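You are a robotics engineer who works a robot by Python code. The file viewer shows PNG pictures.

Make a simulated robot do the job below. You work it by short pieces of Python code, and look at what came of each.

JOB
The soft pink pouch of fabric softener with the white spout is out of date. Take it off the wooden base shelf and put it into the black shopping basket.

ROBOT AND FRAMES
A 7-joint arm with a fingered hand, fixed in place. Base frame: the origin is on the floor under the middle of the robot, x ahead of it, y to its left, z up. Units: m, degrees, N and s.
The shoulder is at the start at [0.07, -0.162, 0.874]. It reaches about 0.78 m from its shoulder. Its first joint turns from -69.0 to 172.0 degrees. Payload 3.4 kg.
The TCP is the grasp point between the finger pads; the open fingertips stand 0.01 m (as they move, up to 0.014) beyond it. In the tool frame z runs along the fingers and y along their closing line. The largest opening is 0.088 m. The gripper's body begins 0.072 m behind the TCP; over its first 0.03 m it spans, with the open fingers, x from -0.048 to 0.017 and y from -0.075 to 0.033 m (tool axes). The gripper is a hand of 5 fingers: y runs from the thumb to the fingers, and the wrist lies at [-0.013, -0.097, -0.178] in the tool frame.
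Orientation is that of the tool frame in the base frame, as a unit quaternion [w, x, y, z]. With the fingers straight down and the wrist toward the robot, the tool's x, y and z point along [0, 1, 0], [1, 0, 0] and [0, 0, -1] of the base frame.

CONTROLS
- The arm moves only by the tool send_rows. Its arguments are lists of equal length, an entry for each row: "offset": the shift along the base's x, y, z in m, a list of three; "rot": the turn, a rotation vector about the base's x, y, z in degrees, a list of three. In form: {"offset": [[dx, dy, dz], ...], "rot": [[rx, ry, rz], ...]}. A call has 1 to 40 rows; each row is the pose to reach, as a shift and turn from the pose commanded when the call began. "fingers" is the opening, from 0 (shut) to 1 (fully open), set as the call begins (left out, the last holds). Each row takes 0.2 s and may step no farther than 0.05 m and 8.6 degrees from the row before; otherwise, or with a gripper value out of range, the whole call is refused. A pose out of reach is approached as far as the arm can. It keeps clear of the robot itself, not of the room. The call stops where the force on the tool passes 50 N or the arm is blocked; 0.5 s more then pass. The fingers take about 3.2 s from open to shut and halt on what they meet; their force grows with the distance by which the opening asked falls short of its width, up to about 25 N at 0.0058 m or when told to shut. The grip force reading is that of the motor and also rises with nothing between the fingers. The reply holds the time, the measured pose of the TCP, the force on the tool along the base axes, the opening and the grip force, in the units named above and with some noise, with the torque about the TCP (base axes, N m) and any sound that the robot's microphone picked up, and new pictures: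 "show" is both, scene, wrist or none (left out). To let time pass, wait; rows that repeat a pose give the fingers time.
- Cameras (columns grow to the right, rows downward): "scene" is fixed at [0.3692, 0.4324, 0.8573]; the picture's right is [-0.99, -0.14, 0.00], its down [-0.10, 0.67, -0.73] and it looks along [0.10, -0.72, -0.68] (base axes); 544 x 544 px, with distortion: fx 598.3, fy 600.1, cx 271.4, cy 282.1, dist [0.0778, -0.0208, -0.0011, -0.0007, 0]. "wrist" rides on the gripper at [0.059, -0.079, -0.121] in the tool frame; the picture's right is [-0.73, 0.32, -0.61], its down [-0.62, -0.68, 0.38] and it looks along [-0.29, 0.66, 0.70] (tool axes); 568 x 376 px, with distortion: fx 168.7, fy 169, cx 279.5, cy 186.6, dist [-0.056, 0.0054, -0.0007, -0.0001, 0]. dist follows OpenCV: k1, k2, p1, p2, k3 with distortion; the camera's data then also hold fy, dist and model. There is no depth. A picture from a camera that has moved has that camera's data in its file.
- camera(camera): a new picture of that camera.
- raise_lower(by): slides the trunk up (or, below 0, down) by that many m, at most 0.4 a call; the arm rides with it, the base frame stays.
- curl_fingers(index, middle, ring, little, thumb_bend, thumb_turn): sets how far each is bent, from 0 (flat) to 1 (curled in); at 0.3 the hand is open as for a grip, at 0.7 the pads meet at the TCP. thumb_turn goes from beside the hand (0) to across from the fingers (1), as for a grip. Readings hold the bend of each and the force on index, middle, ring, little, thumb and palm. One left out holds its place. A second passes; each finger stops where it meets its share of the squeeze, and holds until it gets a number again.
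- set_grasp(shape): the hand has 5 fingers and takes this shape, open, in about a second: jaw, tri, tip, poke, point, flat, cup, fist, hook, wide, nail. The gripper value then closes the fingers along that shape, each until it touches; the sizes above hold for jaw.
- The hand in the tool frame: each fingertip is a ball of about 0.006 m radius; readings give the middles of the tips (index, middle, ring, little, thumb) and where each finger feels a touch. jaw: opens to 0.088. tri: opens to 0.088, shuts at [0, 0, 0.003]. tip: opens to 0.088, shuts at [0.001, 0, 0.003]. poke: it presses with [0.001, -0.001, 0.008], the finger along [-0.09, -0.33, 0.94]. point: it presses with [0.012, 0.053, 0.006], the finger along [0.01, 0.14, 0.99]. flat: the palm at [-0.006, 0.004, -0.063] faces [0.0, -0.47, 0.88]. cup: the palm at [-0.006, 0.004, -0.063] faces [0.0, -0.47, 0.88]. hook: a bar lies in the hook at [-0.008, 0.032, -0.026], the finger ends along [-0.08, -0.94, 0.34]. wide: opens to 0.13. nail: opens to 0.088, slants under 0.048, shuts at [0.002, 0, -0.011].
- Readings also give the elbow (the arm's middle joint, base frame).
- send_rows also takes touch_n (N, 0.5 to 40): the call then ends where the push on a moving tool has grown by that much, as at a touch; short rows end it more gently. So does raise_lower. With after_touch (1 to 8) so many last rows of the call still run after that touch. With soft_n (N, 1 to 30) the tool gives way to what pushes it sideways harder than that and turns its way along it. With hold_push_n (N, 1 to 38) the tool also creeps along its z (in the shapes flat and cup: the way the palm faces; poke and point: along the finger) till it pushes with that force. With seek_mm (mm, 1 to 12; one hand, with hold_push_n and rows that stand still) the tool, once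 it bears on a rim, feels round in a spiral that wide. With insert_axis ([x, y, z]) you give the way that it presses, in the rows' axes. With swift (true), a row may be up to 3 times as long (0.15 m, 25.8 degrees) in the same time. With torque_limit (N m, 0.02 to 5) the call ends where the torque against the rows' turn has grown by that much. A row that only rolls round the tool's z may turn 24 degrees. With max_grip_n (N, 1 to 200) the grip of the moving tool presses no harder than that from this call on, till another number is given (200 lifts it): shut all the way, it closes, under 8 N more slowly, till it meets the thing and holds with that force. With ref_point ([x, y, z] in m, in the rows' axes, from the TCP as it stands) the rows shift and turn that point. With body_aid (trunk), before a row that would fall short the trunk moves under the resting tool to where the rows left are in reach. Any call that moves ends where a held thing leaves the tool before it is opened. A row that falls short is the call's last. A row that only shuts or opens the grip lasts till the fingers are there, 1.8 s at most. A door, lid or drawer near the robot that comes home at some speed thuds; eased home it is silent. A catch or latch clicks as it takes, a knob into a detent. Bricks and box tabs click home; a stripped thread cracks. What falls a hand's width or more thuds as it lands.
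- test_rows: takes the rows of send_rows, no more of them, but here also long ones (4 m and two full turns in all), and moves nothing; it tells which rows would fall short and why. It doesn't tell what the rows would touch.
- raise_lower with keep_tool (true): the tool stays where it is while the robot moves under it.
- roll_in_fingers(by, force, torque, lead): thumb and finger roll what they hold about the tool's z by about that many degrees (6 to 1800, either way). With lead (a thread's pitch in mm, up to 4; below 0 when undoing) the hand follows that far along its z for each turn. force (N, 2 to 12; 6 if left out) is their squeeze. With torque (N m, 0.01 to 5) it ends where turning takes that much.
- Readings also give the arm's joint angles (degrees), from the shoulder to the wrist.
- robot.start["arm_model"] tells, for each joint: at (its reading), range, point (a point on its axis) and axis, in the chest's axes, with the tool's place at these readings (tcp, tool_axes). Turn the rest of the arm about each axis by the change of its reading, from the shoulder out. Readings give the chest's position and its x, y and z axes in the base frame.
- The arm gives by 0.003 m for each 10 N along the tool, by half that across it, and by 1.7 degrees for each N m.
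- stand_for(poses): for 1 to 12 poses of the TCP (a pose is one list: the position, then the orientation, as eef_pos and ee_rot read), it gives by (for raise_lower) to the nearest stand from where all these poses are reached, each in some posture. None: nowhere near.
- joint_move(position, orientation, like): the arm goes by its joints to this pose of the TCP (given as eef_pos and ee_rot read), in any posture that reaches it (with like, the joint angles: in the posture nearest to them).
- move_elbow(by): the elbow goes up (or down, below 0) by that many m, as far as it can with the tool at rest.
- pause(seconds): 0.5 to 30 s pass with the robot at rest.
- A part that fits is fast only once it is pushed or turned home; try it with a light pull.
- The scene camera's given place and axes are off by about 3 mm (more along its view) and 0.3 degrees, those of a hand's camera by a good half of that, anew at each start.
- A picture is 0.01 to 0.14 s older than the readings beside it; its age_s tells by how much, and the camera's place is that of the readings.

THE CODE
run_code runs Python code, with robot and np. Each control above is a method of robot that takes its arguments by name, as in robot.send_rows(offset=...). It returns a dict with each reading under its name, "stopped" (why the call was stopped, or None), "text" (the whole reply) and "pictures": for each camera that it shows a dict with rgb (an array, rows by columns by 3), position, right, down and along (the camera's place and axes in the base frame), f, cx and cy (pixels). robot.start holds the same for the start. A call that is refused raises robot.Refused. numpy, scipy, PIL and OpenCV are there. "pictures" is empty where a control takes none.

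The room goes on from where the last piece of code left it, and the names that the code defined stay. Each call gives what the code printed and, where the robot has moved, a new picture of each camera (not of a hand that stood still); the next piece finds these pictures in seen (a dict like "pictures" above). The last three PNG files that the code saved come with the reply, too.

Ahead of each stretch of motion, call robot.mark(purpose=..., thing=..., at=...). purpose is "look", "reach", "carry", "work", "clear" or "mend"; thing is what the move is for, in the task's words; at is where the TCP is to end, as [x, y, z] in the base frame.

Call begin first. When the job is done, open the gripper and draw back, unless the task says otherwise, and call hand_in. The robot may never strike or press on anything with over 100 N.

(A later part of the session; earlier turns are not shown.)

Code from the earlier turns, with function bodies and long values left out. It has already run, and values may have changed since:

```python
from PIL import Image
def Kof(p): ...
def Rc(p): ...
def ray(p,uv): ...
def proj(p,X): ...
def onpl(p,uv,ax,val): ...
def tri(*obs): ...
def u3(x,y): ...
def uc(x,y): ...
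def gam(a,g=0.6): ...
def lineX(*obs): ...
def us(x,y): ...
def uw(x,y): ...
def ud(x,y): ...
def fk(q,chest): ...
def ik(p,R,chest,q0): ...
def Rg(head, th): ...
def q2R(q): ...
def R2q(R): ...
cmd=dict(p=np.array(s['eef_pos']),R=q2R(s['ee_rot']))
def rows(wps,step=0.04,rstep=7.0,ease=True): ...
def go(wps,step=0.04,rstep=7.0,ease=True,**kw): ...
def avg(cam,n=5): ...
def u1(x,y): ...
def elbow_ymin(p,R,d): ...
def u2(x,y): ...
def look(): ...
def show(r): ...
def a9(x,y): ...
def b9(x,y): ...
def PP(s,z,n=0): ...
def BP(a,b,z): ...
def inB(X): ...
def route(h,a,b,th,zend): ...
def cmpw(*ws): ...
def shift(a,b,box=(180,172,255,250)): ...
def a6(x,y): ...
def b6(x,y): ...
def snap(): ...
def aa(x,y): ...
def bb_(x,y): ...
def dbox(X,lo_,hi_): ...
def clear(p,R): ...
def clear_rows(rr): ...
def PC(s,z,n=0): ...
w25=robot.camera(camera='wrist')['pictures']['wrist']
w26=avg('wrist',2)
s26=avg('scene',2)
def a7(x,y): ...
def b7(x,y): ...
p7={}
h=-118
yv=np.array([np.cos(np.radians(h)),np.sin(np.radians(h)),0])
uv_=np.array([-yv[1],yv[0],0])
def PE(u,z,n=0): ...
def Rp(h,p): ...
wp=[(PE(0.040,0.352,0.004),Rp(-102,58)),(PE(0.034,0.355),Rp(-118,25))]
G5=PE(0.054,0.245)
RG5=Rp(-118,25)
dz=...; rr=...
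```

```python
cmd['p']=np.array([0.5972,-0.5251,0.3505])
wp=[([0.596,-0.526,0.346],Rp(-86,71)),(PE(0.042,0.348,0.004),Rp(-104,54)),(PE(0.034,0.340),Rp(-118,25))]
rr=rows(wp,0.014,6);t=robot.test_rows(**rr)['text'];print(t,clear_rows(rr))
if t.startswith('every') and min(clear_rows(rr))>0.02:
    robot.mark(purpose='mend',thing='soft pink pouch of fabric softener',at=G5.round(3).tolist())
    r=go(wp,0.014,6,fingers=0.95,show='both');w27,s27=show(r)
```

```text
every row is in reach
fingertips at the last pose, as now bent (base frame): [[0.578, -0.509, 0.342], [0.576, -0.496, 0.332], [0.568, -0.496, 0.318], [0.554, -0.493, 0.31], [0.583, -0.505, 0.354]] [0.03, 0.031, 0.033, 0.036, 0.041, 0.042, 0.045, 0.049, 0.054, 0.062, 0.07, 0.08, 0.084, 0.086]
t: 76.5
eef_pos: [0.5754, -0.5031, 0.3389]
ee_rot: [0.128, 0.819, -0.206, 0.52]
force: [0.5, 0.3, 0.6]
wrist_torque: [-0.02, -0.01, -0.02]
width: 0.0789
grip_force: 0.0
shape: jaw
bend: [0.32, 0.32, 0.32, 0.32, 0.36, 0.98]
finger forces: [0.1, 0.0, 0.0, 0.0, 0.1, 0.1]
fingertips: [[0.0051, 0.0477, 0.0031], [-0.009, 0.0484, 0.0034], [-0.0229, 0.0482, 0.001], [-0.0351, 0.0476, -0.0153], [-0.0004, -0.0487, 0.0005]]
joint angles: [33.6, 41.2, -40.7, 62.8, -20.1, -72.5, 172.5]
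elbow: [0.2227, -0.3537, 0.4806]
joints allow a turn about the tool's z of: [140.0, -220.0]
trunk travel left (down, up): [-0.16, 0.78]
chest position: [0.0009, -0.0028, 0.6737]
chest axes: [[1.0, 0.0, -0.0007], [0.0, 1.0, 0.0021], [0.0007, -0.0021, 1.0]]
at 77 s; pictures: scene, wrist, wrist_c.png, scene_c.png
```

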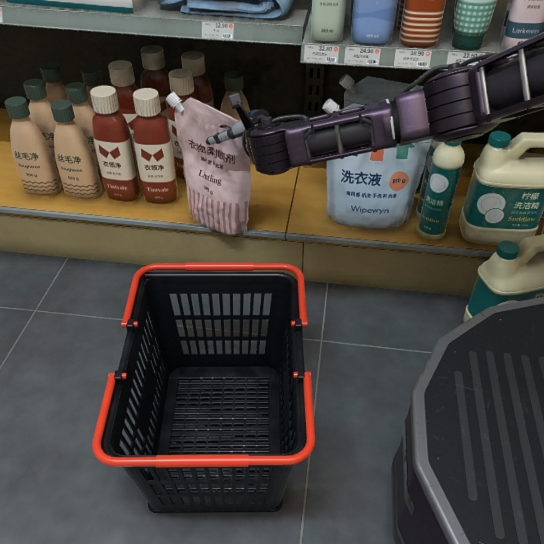

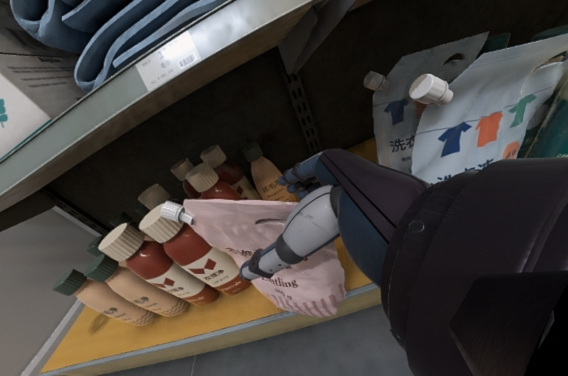

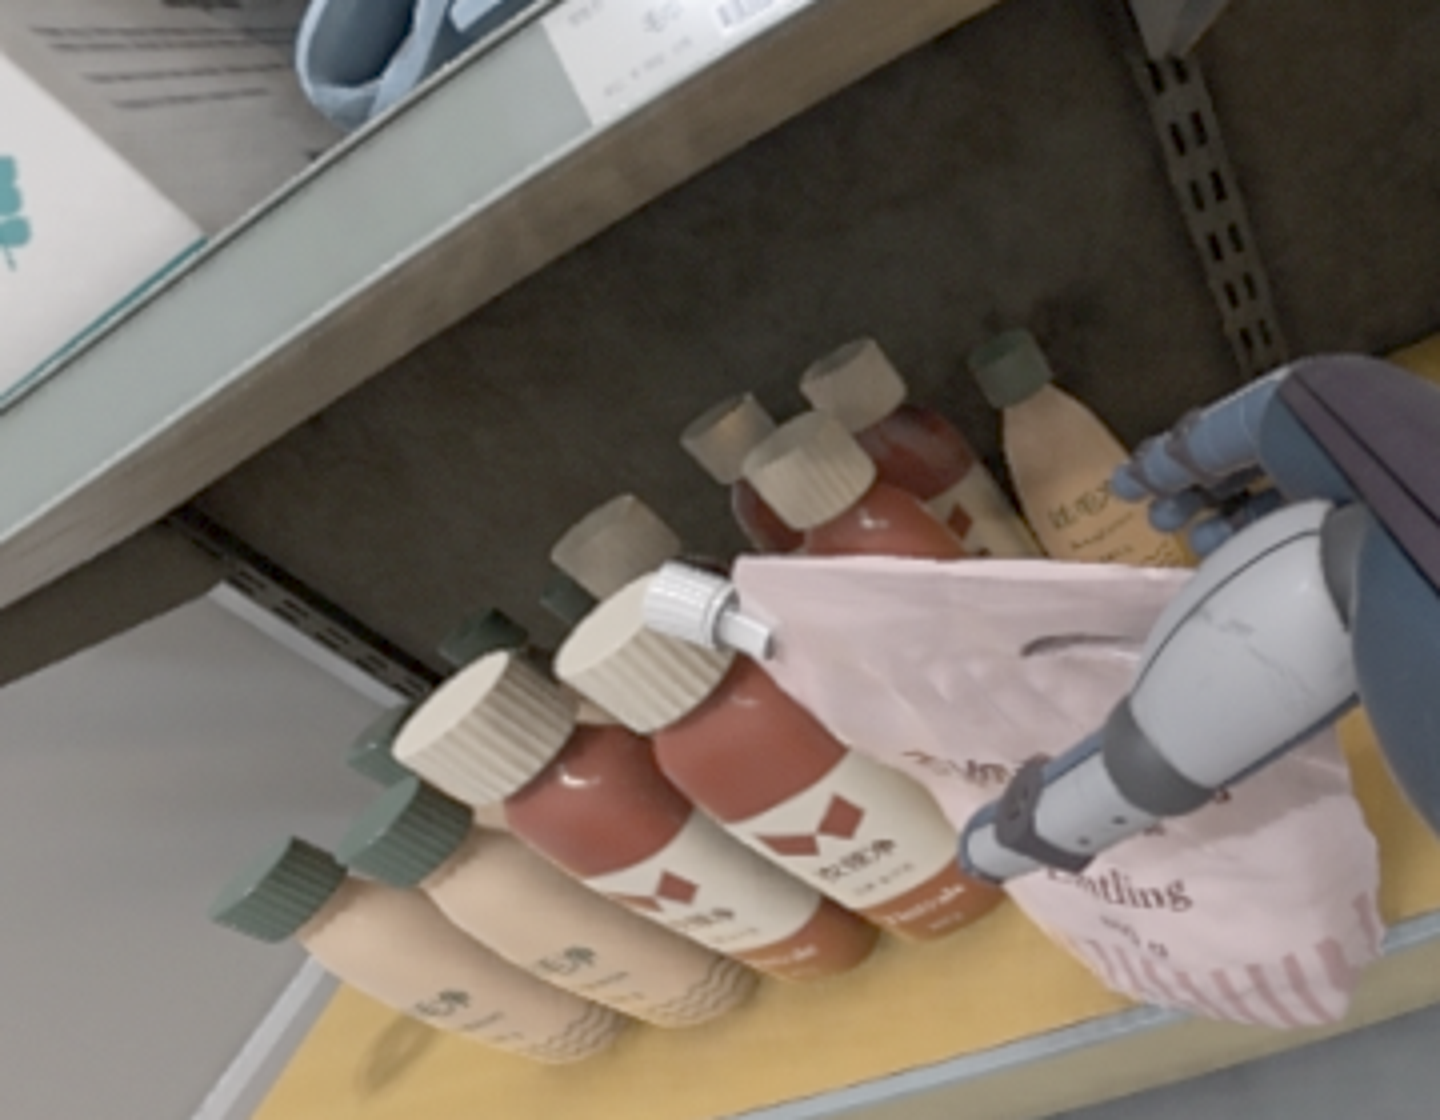

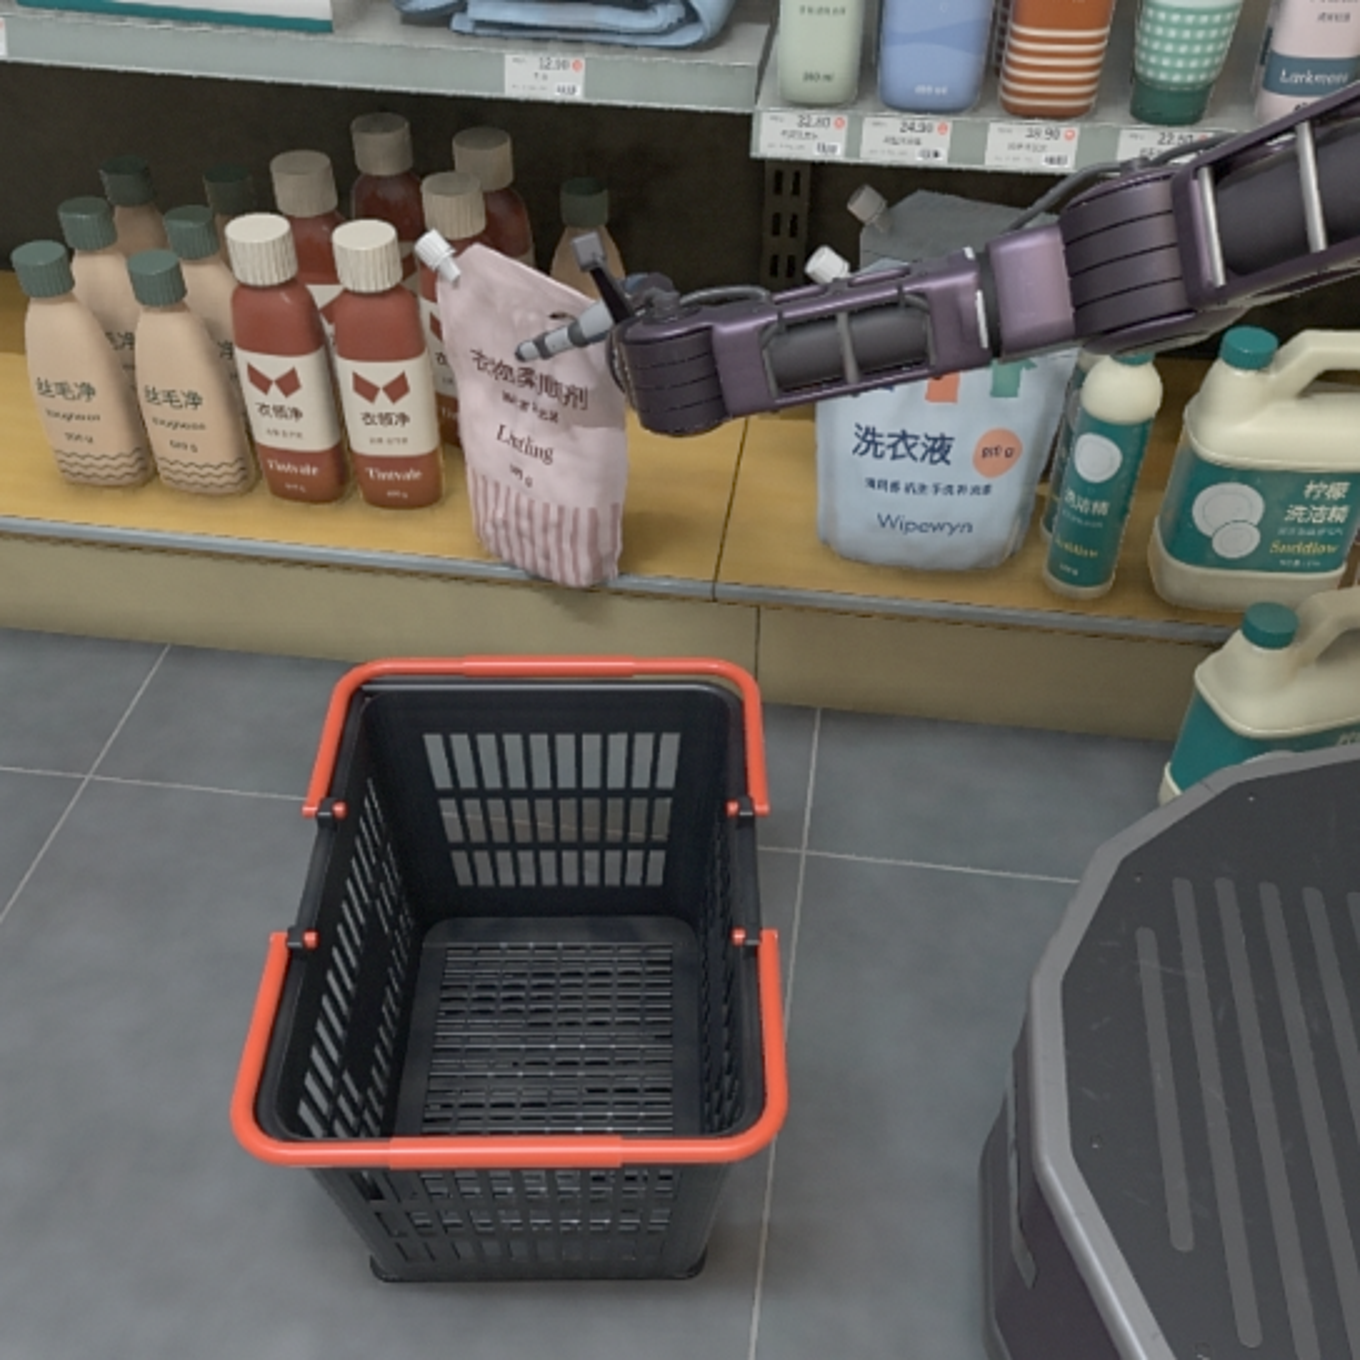

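```python
for n,(a,b) in dict(g=((547,456),(1180,895)),gg=((530,481),(1160,948)),top=((474,243),(738,558)),holenear=((549,316),(1024,652))).items():
    X,e=tri((s27,aa(*a)),(w27,bb_(*b)));print(n,X,e,'u,n',((X-PE(0,0))@uv_).round(3),((X-PE(0,0))@yv).round(3))
G5=PE(0.058,0.241);RG5=Rp(-118,23)
robot.mark(purpose='reach',thing='soft pink pouch of fabric softener',at=G5.round(3).tolist())
r=robot.raise_lower(by=-0.095);print(r['text'])
cmd['p']=np.array(r['eef_pos'])
t=robot.test_rows(**rows([(G5,RG5)],0.01,3))['text'];print(t)
if t.startswith('every') and np.linalg.norm(r['force'])<3:
    r=go([(G5,RG5)],0.01,3,show='both')
    def show(r):
        w=r['pictures']['wrist'];c=r['pictures']['scene']
        Image.fromarray(gam(w['rgb'],0.7)).resize((1420,940),Image.BICUBIC).save('wrist_c.png',compress_level=1)
        Image.fromarray(gam(c['rgb'],0.7)).resize((1360,1360),Image.BICUBIC).save('scene_c.png',compress_level=1)
        return w,c
    w28,s28=show(r)
```

```text
g [ 0.6003 -0.4947  0.2277] [0.0027, 0.0027] u,n 0.052 -0.019
gg [ 0.6149 -0.4895  0.2077] [0.0014, 0.0014] u,n 0.063 -0.031
top [ 0.6533 -0.5336  0.3765] [0.0033, 0.0033] u,n 0.117 -0.01
holenear [ 0.5993 -0.5184  0.3293] [0.0009, 0.0009] u,n 0.063 0.002
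t: 78.2
eef_pos: [0.5749, -0.5038, 0.2443]
ee_rot: [0.13, 0.819, -0.206, 0.52]
force: [0.1, 0.3, 0.1]
wrist_torque: [0.02, 0.0, 0.01]
width: 0.0789
grip_force: 0.1
shape: jaw
bend: [0.32, 0.32, 0.32, 0.32, 0.36, 0.98]
finger forces: [0.0, 0.0, 0.0, 0.0, 0.1, 0.0]
fingertips: [[0.0051, 0.0477, 0.0031], [-0.009, 0.0484, 0.0034], [-0.0229, 0.0482, 0.001], [-0.0351, 0.0476, -0.0153], [-0.0004, -0.0487, 0.0005]]
joint angles: [33.5, 41.2, -40.3, 62.9, -20.3, -72.4, 172.3]
elbow: [0.2202, -0.3462, 0.3874]
trunk travel left (down, up): [-0.065, 0.875]
chest position: [0.0005, -0.0011, 0.5793]
chest axes: [[1.0, 0.0, -0.0006], [0.0, 1.0, 0.0021], [0.0006, -0.0021, 1.0]]
every row is in reach
fingertips at the last pose, as now bent (base frame): [[0.578, -0.559, 0.244], [0.573, -0.556, 0.231], [0.567, -0.553, 0.219], [0.549, -0.543, 0.213], [0.62, -0.471, 0.24]]
t: 79.5
eef_pos: [0.5953, -0.5147, 0.2414]
ee_rot: [0.135, 0.81, -0.202, 0.534]
force: [-0.7, 0.3, 1.0]
wrist_torque: [0.01, 0.0, 0.03]
width: 0.0789
grip_force: 0.1
shape: jaw
bend: [0.32, 0.32, 0.32, 0.32, 0.36, 0.98]
finger forces: [0.0, 0.0, 0.0, 0.0, 0.0, 0.0]
fingertips: [[0.0051, 0.0477, 0.0031], [-0.009, 0.0484, 0.0034], [-0.0229, 0.0482, 0.001], [-0.0351, 0.0476, -0.0153], [-0.0004, -0.0487, 0.0005]]
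joint angles: [35.7, 34.2, -31.5, 50.7, -30.5, -63.7, 171.2]
elbow: [0.246, -0.3246, 0.3773]
joints allow a turn about the tool's z of: [200.0, -230.0]
trunk travel left (down, up): [-0.065, 0.875]
chest position: [0.0004, -0.001, 0.5789]
chest axes: [[1.0, -0.0001, -0.0006], [0.0001, 1.0, 0.0019], [0.0006, -0.0019, 1.0]]
at 80 s; pictures: scene, wrist, wrist_c.png, scene_c.png
```

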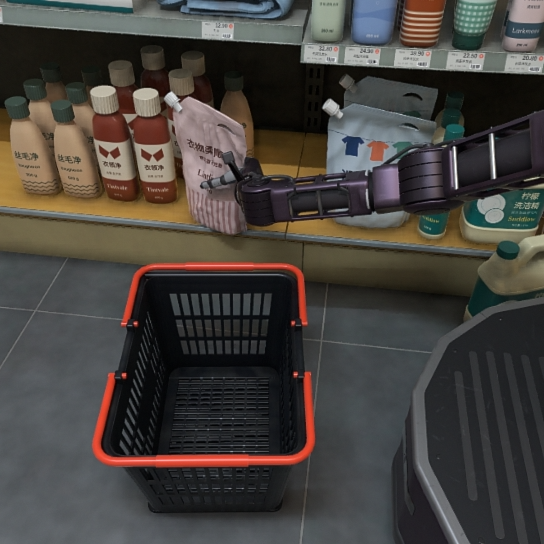

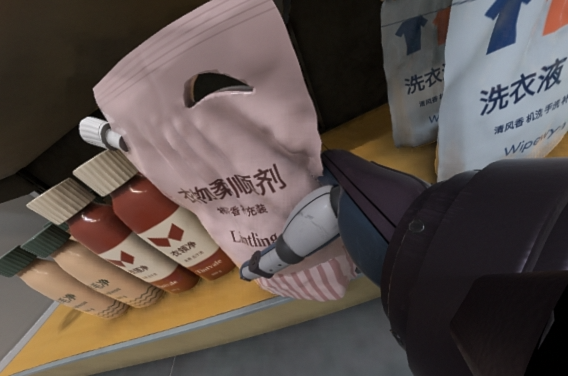

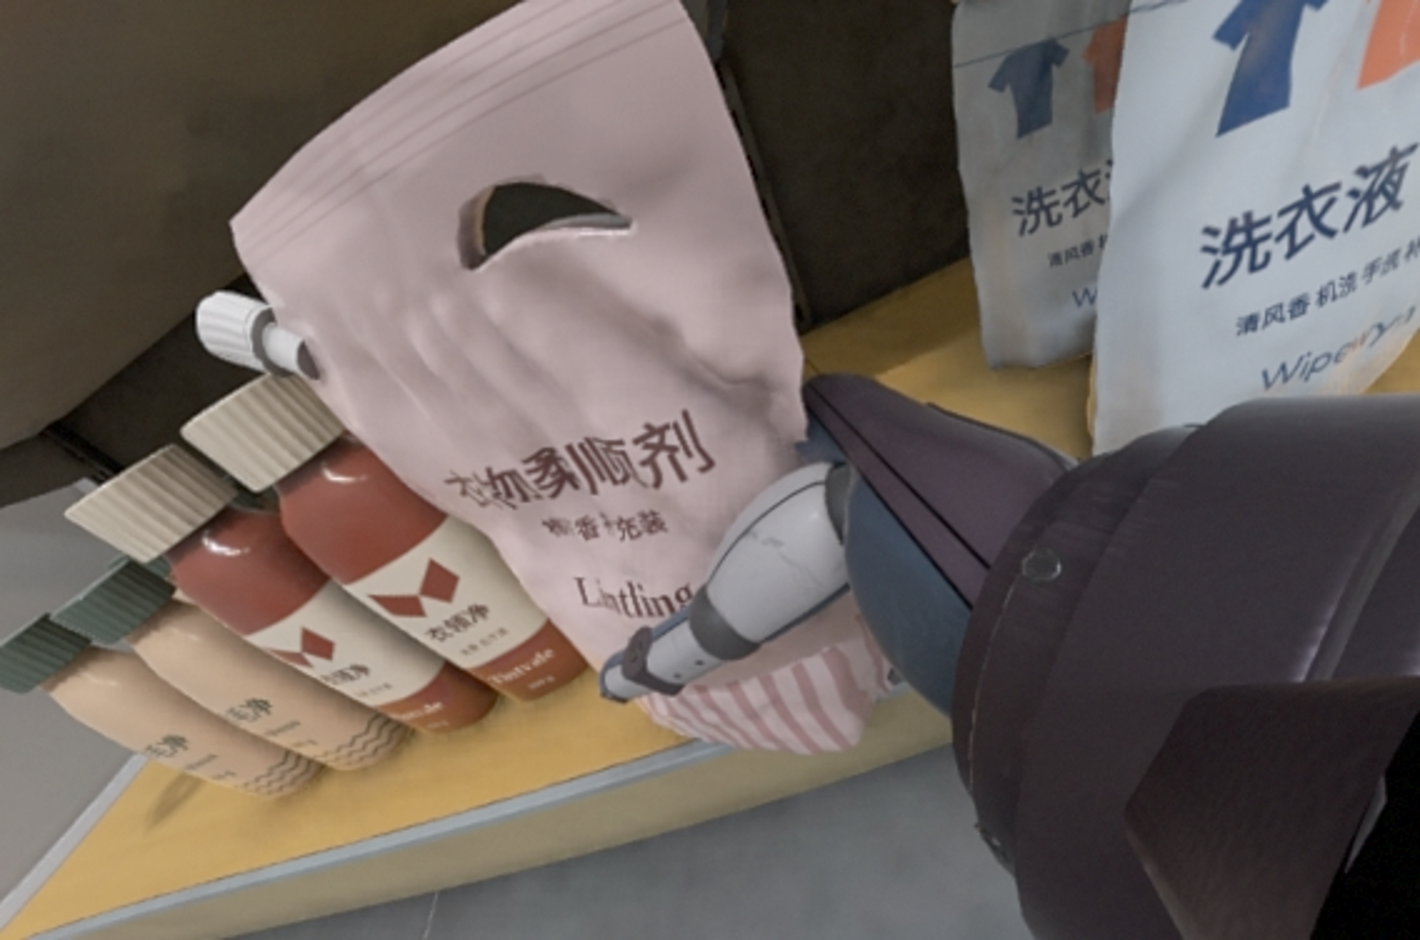

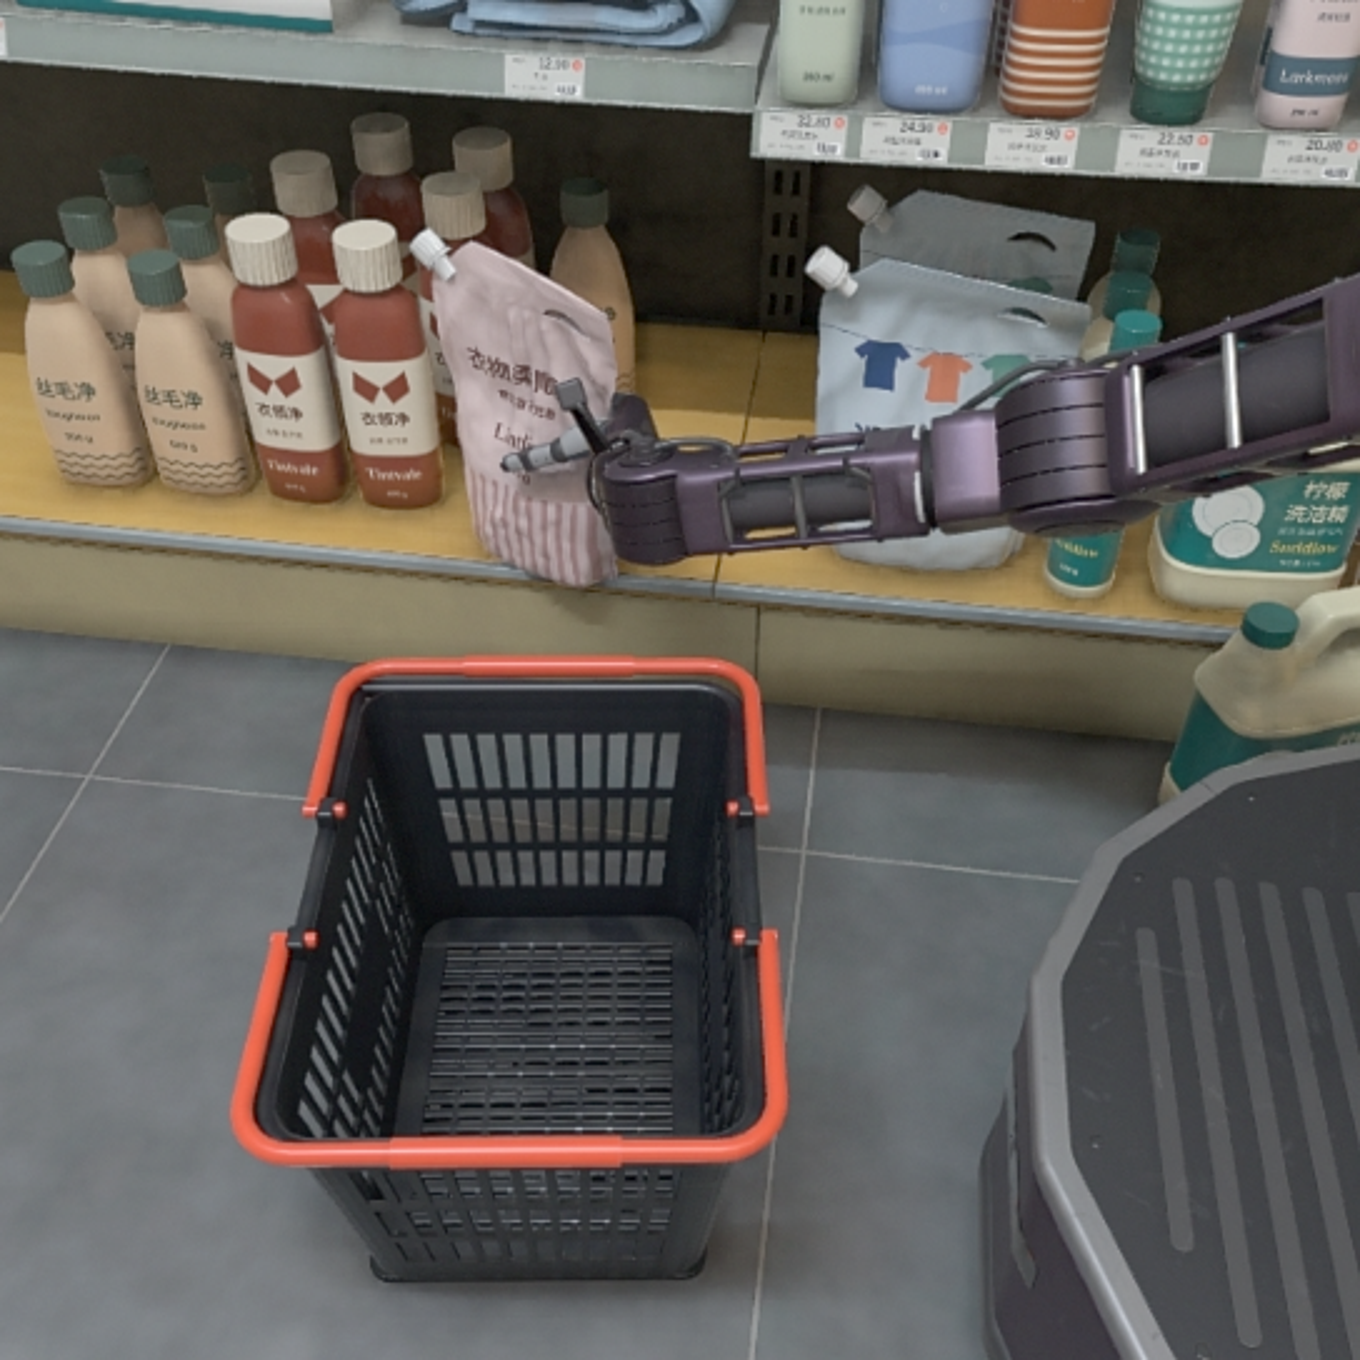

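```python
lift=[(G5+[-0.008,-0.002,0.022],RG5),(G5+[-0.035,-0.015,0.052],Rp(-112,23))]
END=BP(0.03,0.02,0.15)
carry=[([0.585,-0.455,0.355],Rp(-102,25)),([0.61,-0.385,0.41],Rp(-88,27)),([0.62,-0.22,0.415],Rp(-55,31)),(BP(0.04,0.0,0.395),Rp(-12,36)),(BP(0.035,0.015,0.27),Rp(-5,39))]
rr=rows(lift+carry+[(END,Rp(-5,41))],0.035,7);t=robot.test_rows(**rr)['text'].split('\n')[0];print(len(rr['rot']),t,min(clear_rows(rr)))
def cmpw(*ws): Image.fromarray(np.hstack([np.array(Image.fromarray(gam(w['rgb'],0.7)).crop((150,130,380,330)).resize((805,700),Image.BICUBIC)) for w in ws])).save('cmp.png',compress_level=1)
if t.startswith('every'):
    r=robot.send_rows(offset=[[0,0,0]],rot=[[0,0,0]],fingers=0,max_grip_n=20,show='wrist');print(r['text'])
    w29=r['pictures']['wrist']
    if r['grip_force']>12:
        robot.mark(purpose='carry',thing='soft pink pouch of fabric softener',at=END.round(3).tolist())
        r=go(lift,0.013,4,show='both');w30,s30=show(r);cmpw(w29,w30)
```

```text
28 every row is in reach 0.088
t: 84.5
eef_pos: [0.5961, -0.5144, 0.24]
ee_rot: [0.136, 0.812, -0.201, 0.531]
force: [-0.3, 0.5, -1.5]
mean force: [-1.53, -0.31, 0.19]
wrist_torque: [-0.14, 0.13, -0.02]
width: 0.0009
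grip_force: 19.8
shape: jaw
bend: [0.73, 0.73, 0.72, 0.72, 0.6, 1.0]
finger forces: [0.1, 0.0, 0.1, 0.0, 0.0, 0.0]
fingertips: [[0.0048, -0.005, 0.0011], [-0.0082, -0.0035, 0.0018], [-0.0233, -0.0008, -0.0002], [-0.0351, 0.0018, -0.01], [-0.0027, -0.0248, 0.002]]
joint angles: [35.7, 34.3, -31.5, 50.8, -30.5, -63.9, 170.9]
elbow: [0.246, -0.3246, 0.3773]
joints allow a turn about the tool's z of: [200.0, -230.0]
trunk travel left (down, up): [-0.065, 0.875]
chest position: [0.0019, -0.0018, 0.5781]
chest axes: [[1.0, 0.0001, -0.0017], [-0.0001, 1.0, 0.0029], [0.0017, -0.0029, 1.0]]
t: 87.4
eef_pos: [0.5616, -0.5313, 0.2924]
ee_rot: [0.106, 0.82, -0.159, 0.54]
force: [0.0, 0.6, -7.2]
wrist_torque: [-0.17, 0.08, 0.0]
width: 0.0005
grip_force: 20.6
shape: jaw
bend: [0.74, 0.73, 0.72, 0.72, 0.6, 1.0]
finger forces: [0.0, 0.0, 0.0, 0.1, 0.0, 0.0]
fingertips: [[0.0042, -0.0058, 0.0006], [-0.0095, -0.0022, 0.0007], [-0.0231, -0.0004, 0.0001], [-0.0344, 0.0023, -0.0098], [-0.0027, -0.0248, 0.002]]
joint angles: [20.0, 38.3, -8.9, 76.1, -28.5, -62.6, 151.3]
elbow: [0.1815, -0.35, 0.3618]
joints allow a turn about the tool's z of: [80.0, -220.0]
trunk travel left (down, up): [-0.065, 0.875]
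chest position: [0.0017, -0.0018, 0.5787]
chest axes: [[1.0, 0.0, -0.0017], [0.0, 1.0, 0.0032], [0.0017, -0.0032, 1.0]]
at 88 s; pictures: scene, wrist, wrist_c.png, scene_c.png, cmp.png
```

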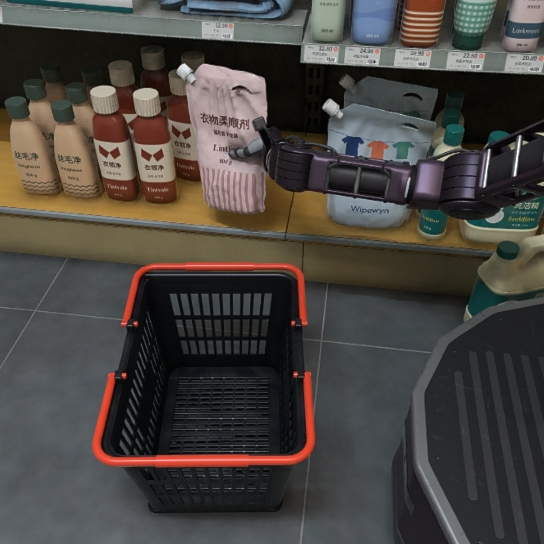

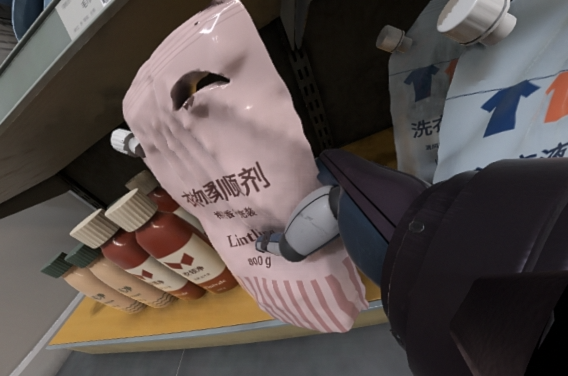

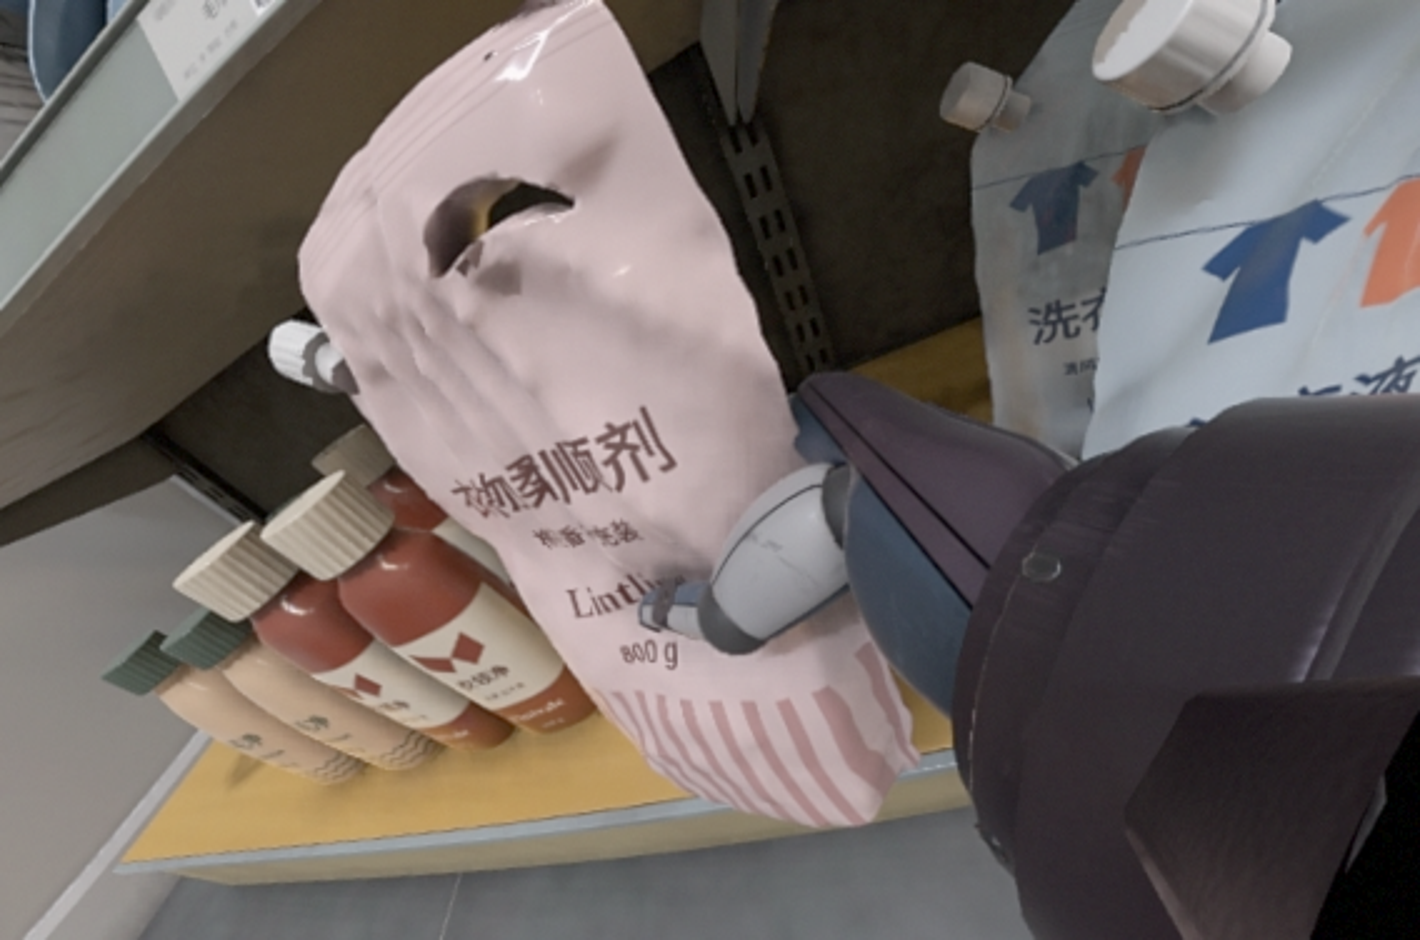

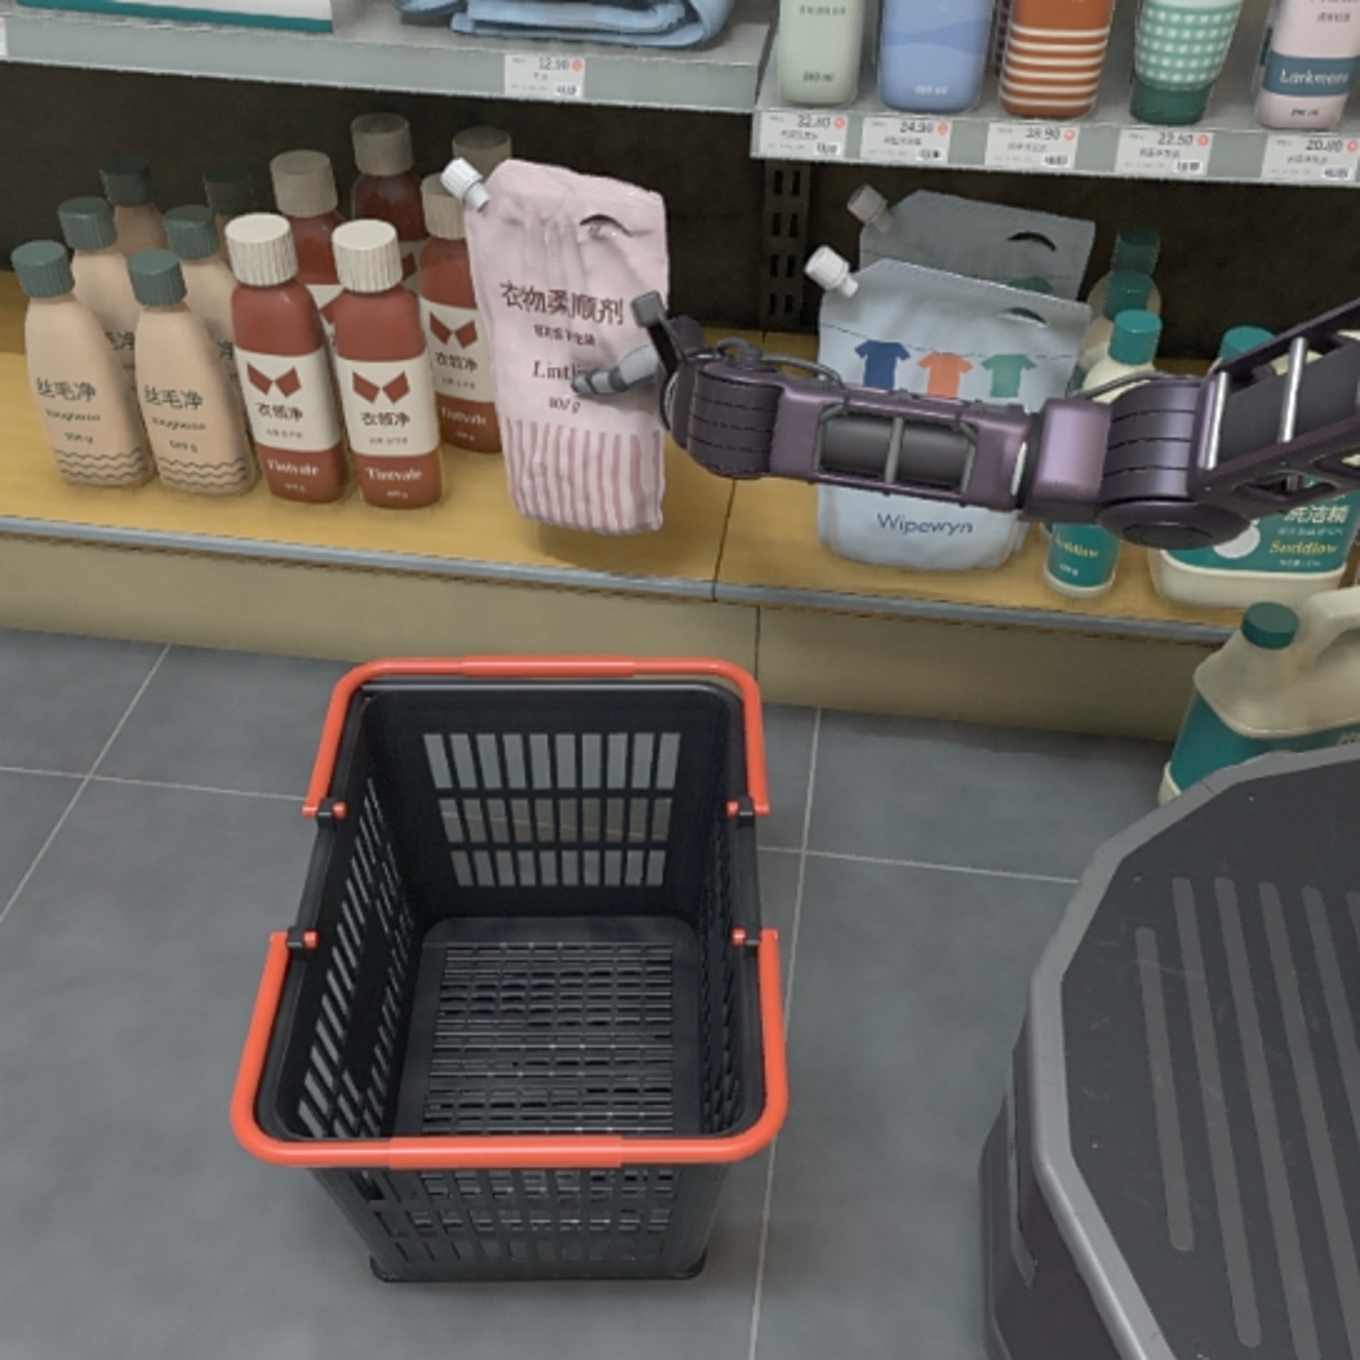

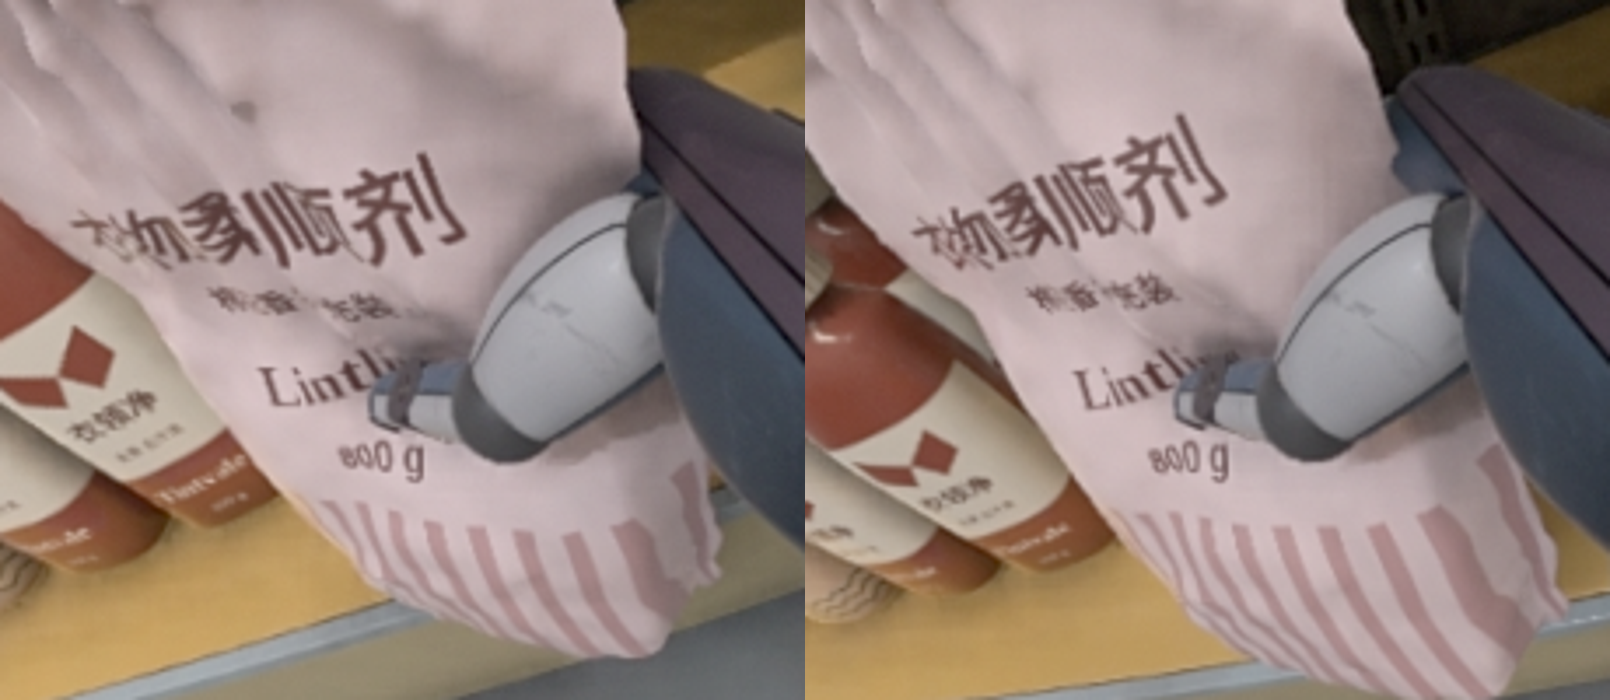

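```python
carry=[([0.58,-0.455,0.345],Rp(-102,24)),([0.61,-0.385,0.40],Rp(-88,25)),([0.62,-0.22,0.405],Rp(-55,27)),(BP(0.04,0.0,0.385),Rp(-14,30)),(BP(0.04,0.02,0.245),Rp(-5,34))]
rr=rows(carry,0.028,6);t=robot.test_rows(**rr)['text'].split('\n')[0];print(len(rr['rot']),t)
w31=robot.camera(camera='wrist')['pictures']['wrist'];sh,v=shift(w30,w31,(225,228,275,272));print(sh,v)
if np.abs(sh).max()<=2 and v>0.8 and t.startswith('every'):
    robot.mark(purpose='carry',thing='soft pink pouch of fabric softener',at=END.round(3).tolist())
    r=go(carry,0.028,6,show='both');w32,s32=show(r);cmpw(w31,w32)
else: cmpw(w30,w31)
```

```text
27 every row is in reach
[0 0] 0.9878019094467163
t: 93.4
eef_pos: [0.5669, -0.0842, 0.2446]
ee_rot: [-0.318, 0.651, 0.597, 0.346]
force: [0.3, 0.4, -7.8]
wrist_torque: [-0.05, -0.17, 0.03]
width: 0.0009
grip_force: 19.8
shape: jaw
bend: [0.74, 0.74, 0.72, 0.72, 0.6, 1.0]
finger forces: [0.0, 0.0, 0.0, 0.1, 0.0, 0.1]
fingertips: [[0.004, -0.0065, -0.0003], [-0.0092, -0.0036, 0.001], [-0.0231, -0.0004, 0.0001], [-0.0365, 0.0021, -0.01], [-0.0027, -0.0248, 0.002]]
joint angles: [40.9, 43.5, -62.3, 84.0, 81.9, -15.7, 40.6]
elbow: [0.2354, -0.3568, 0.406]
joints allow a turn about the tool's z of: [0.0, 0.0]
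trunk travel left (down, up): [-0.065, 0.875]
chest position: [0.0011, -0.0007, 0.5789]
chest axes: [[1.0, 0.0, -0.0017], [0.0, 1.0, 0.0019], [0.0017, -0.0019, 1.0]]
at 94 s; pictures: scene, wrist, wrist_c.png, scene_c.png, cmp.png
```

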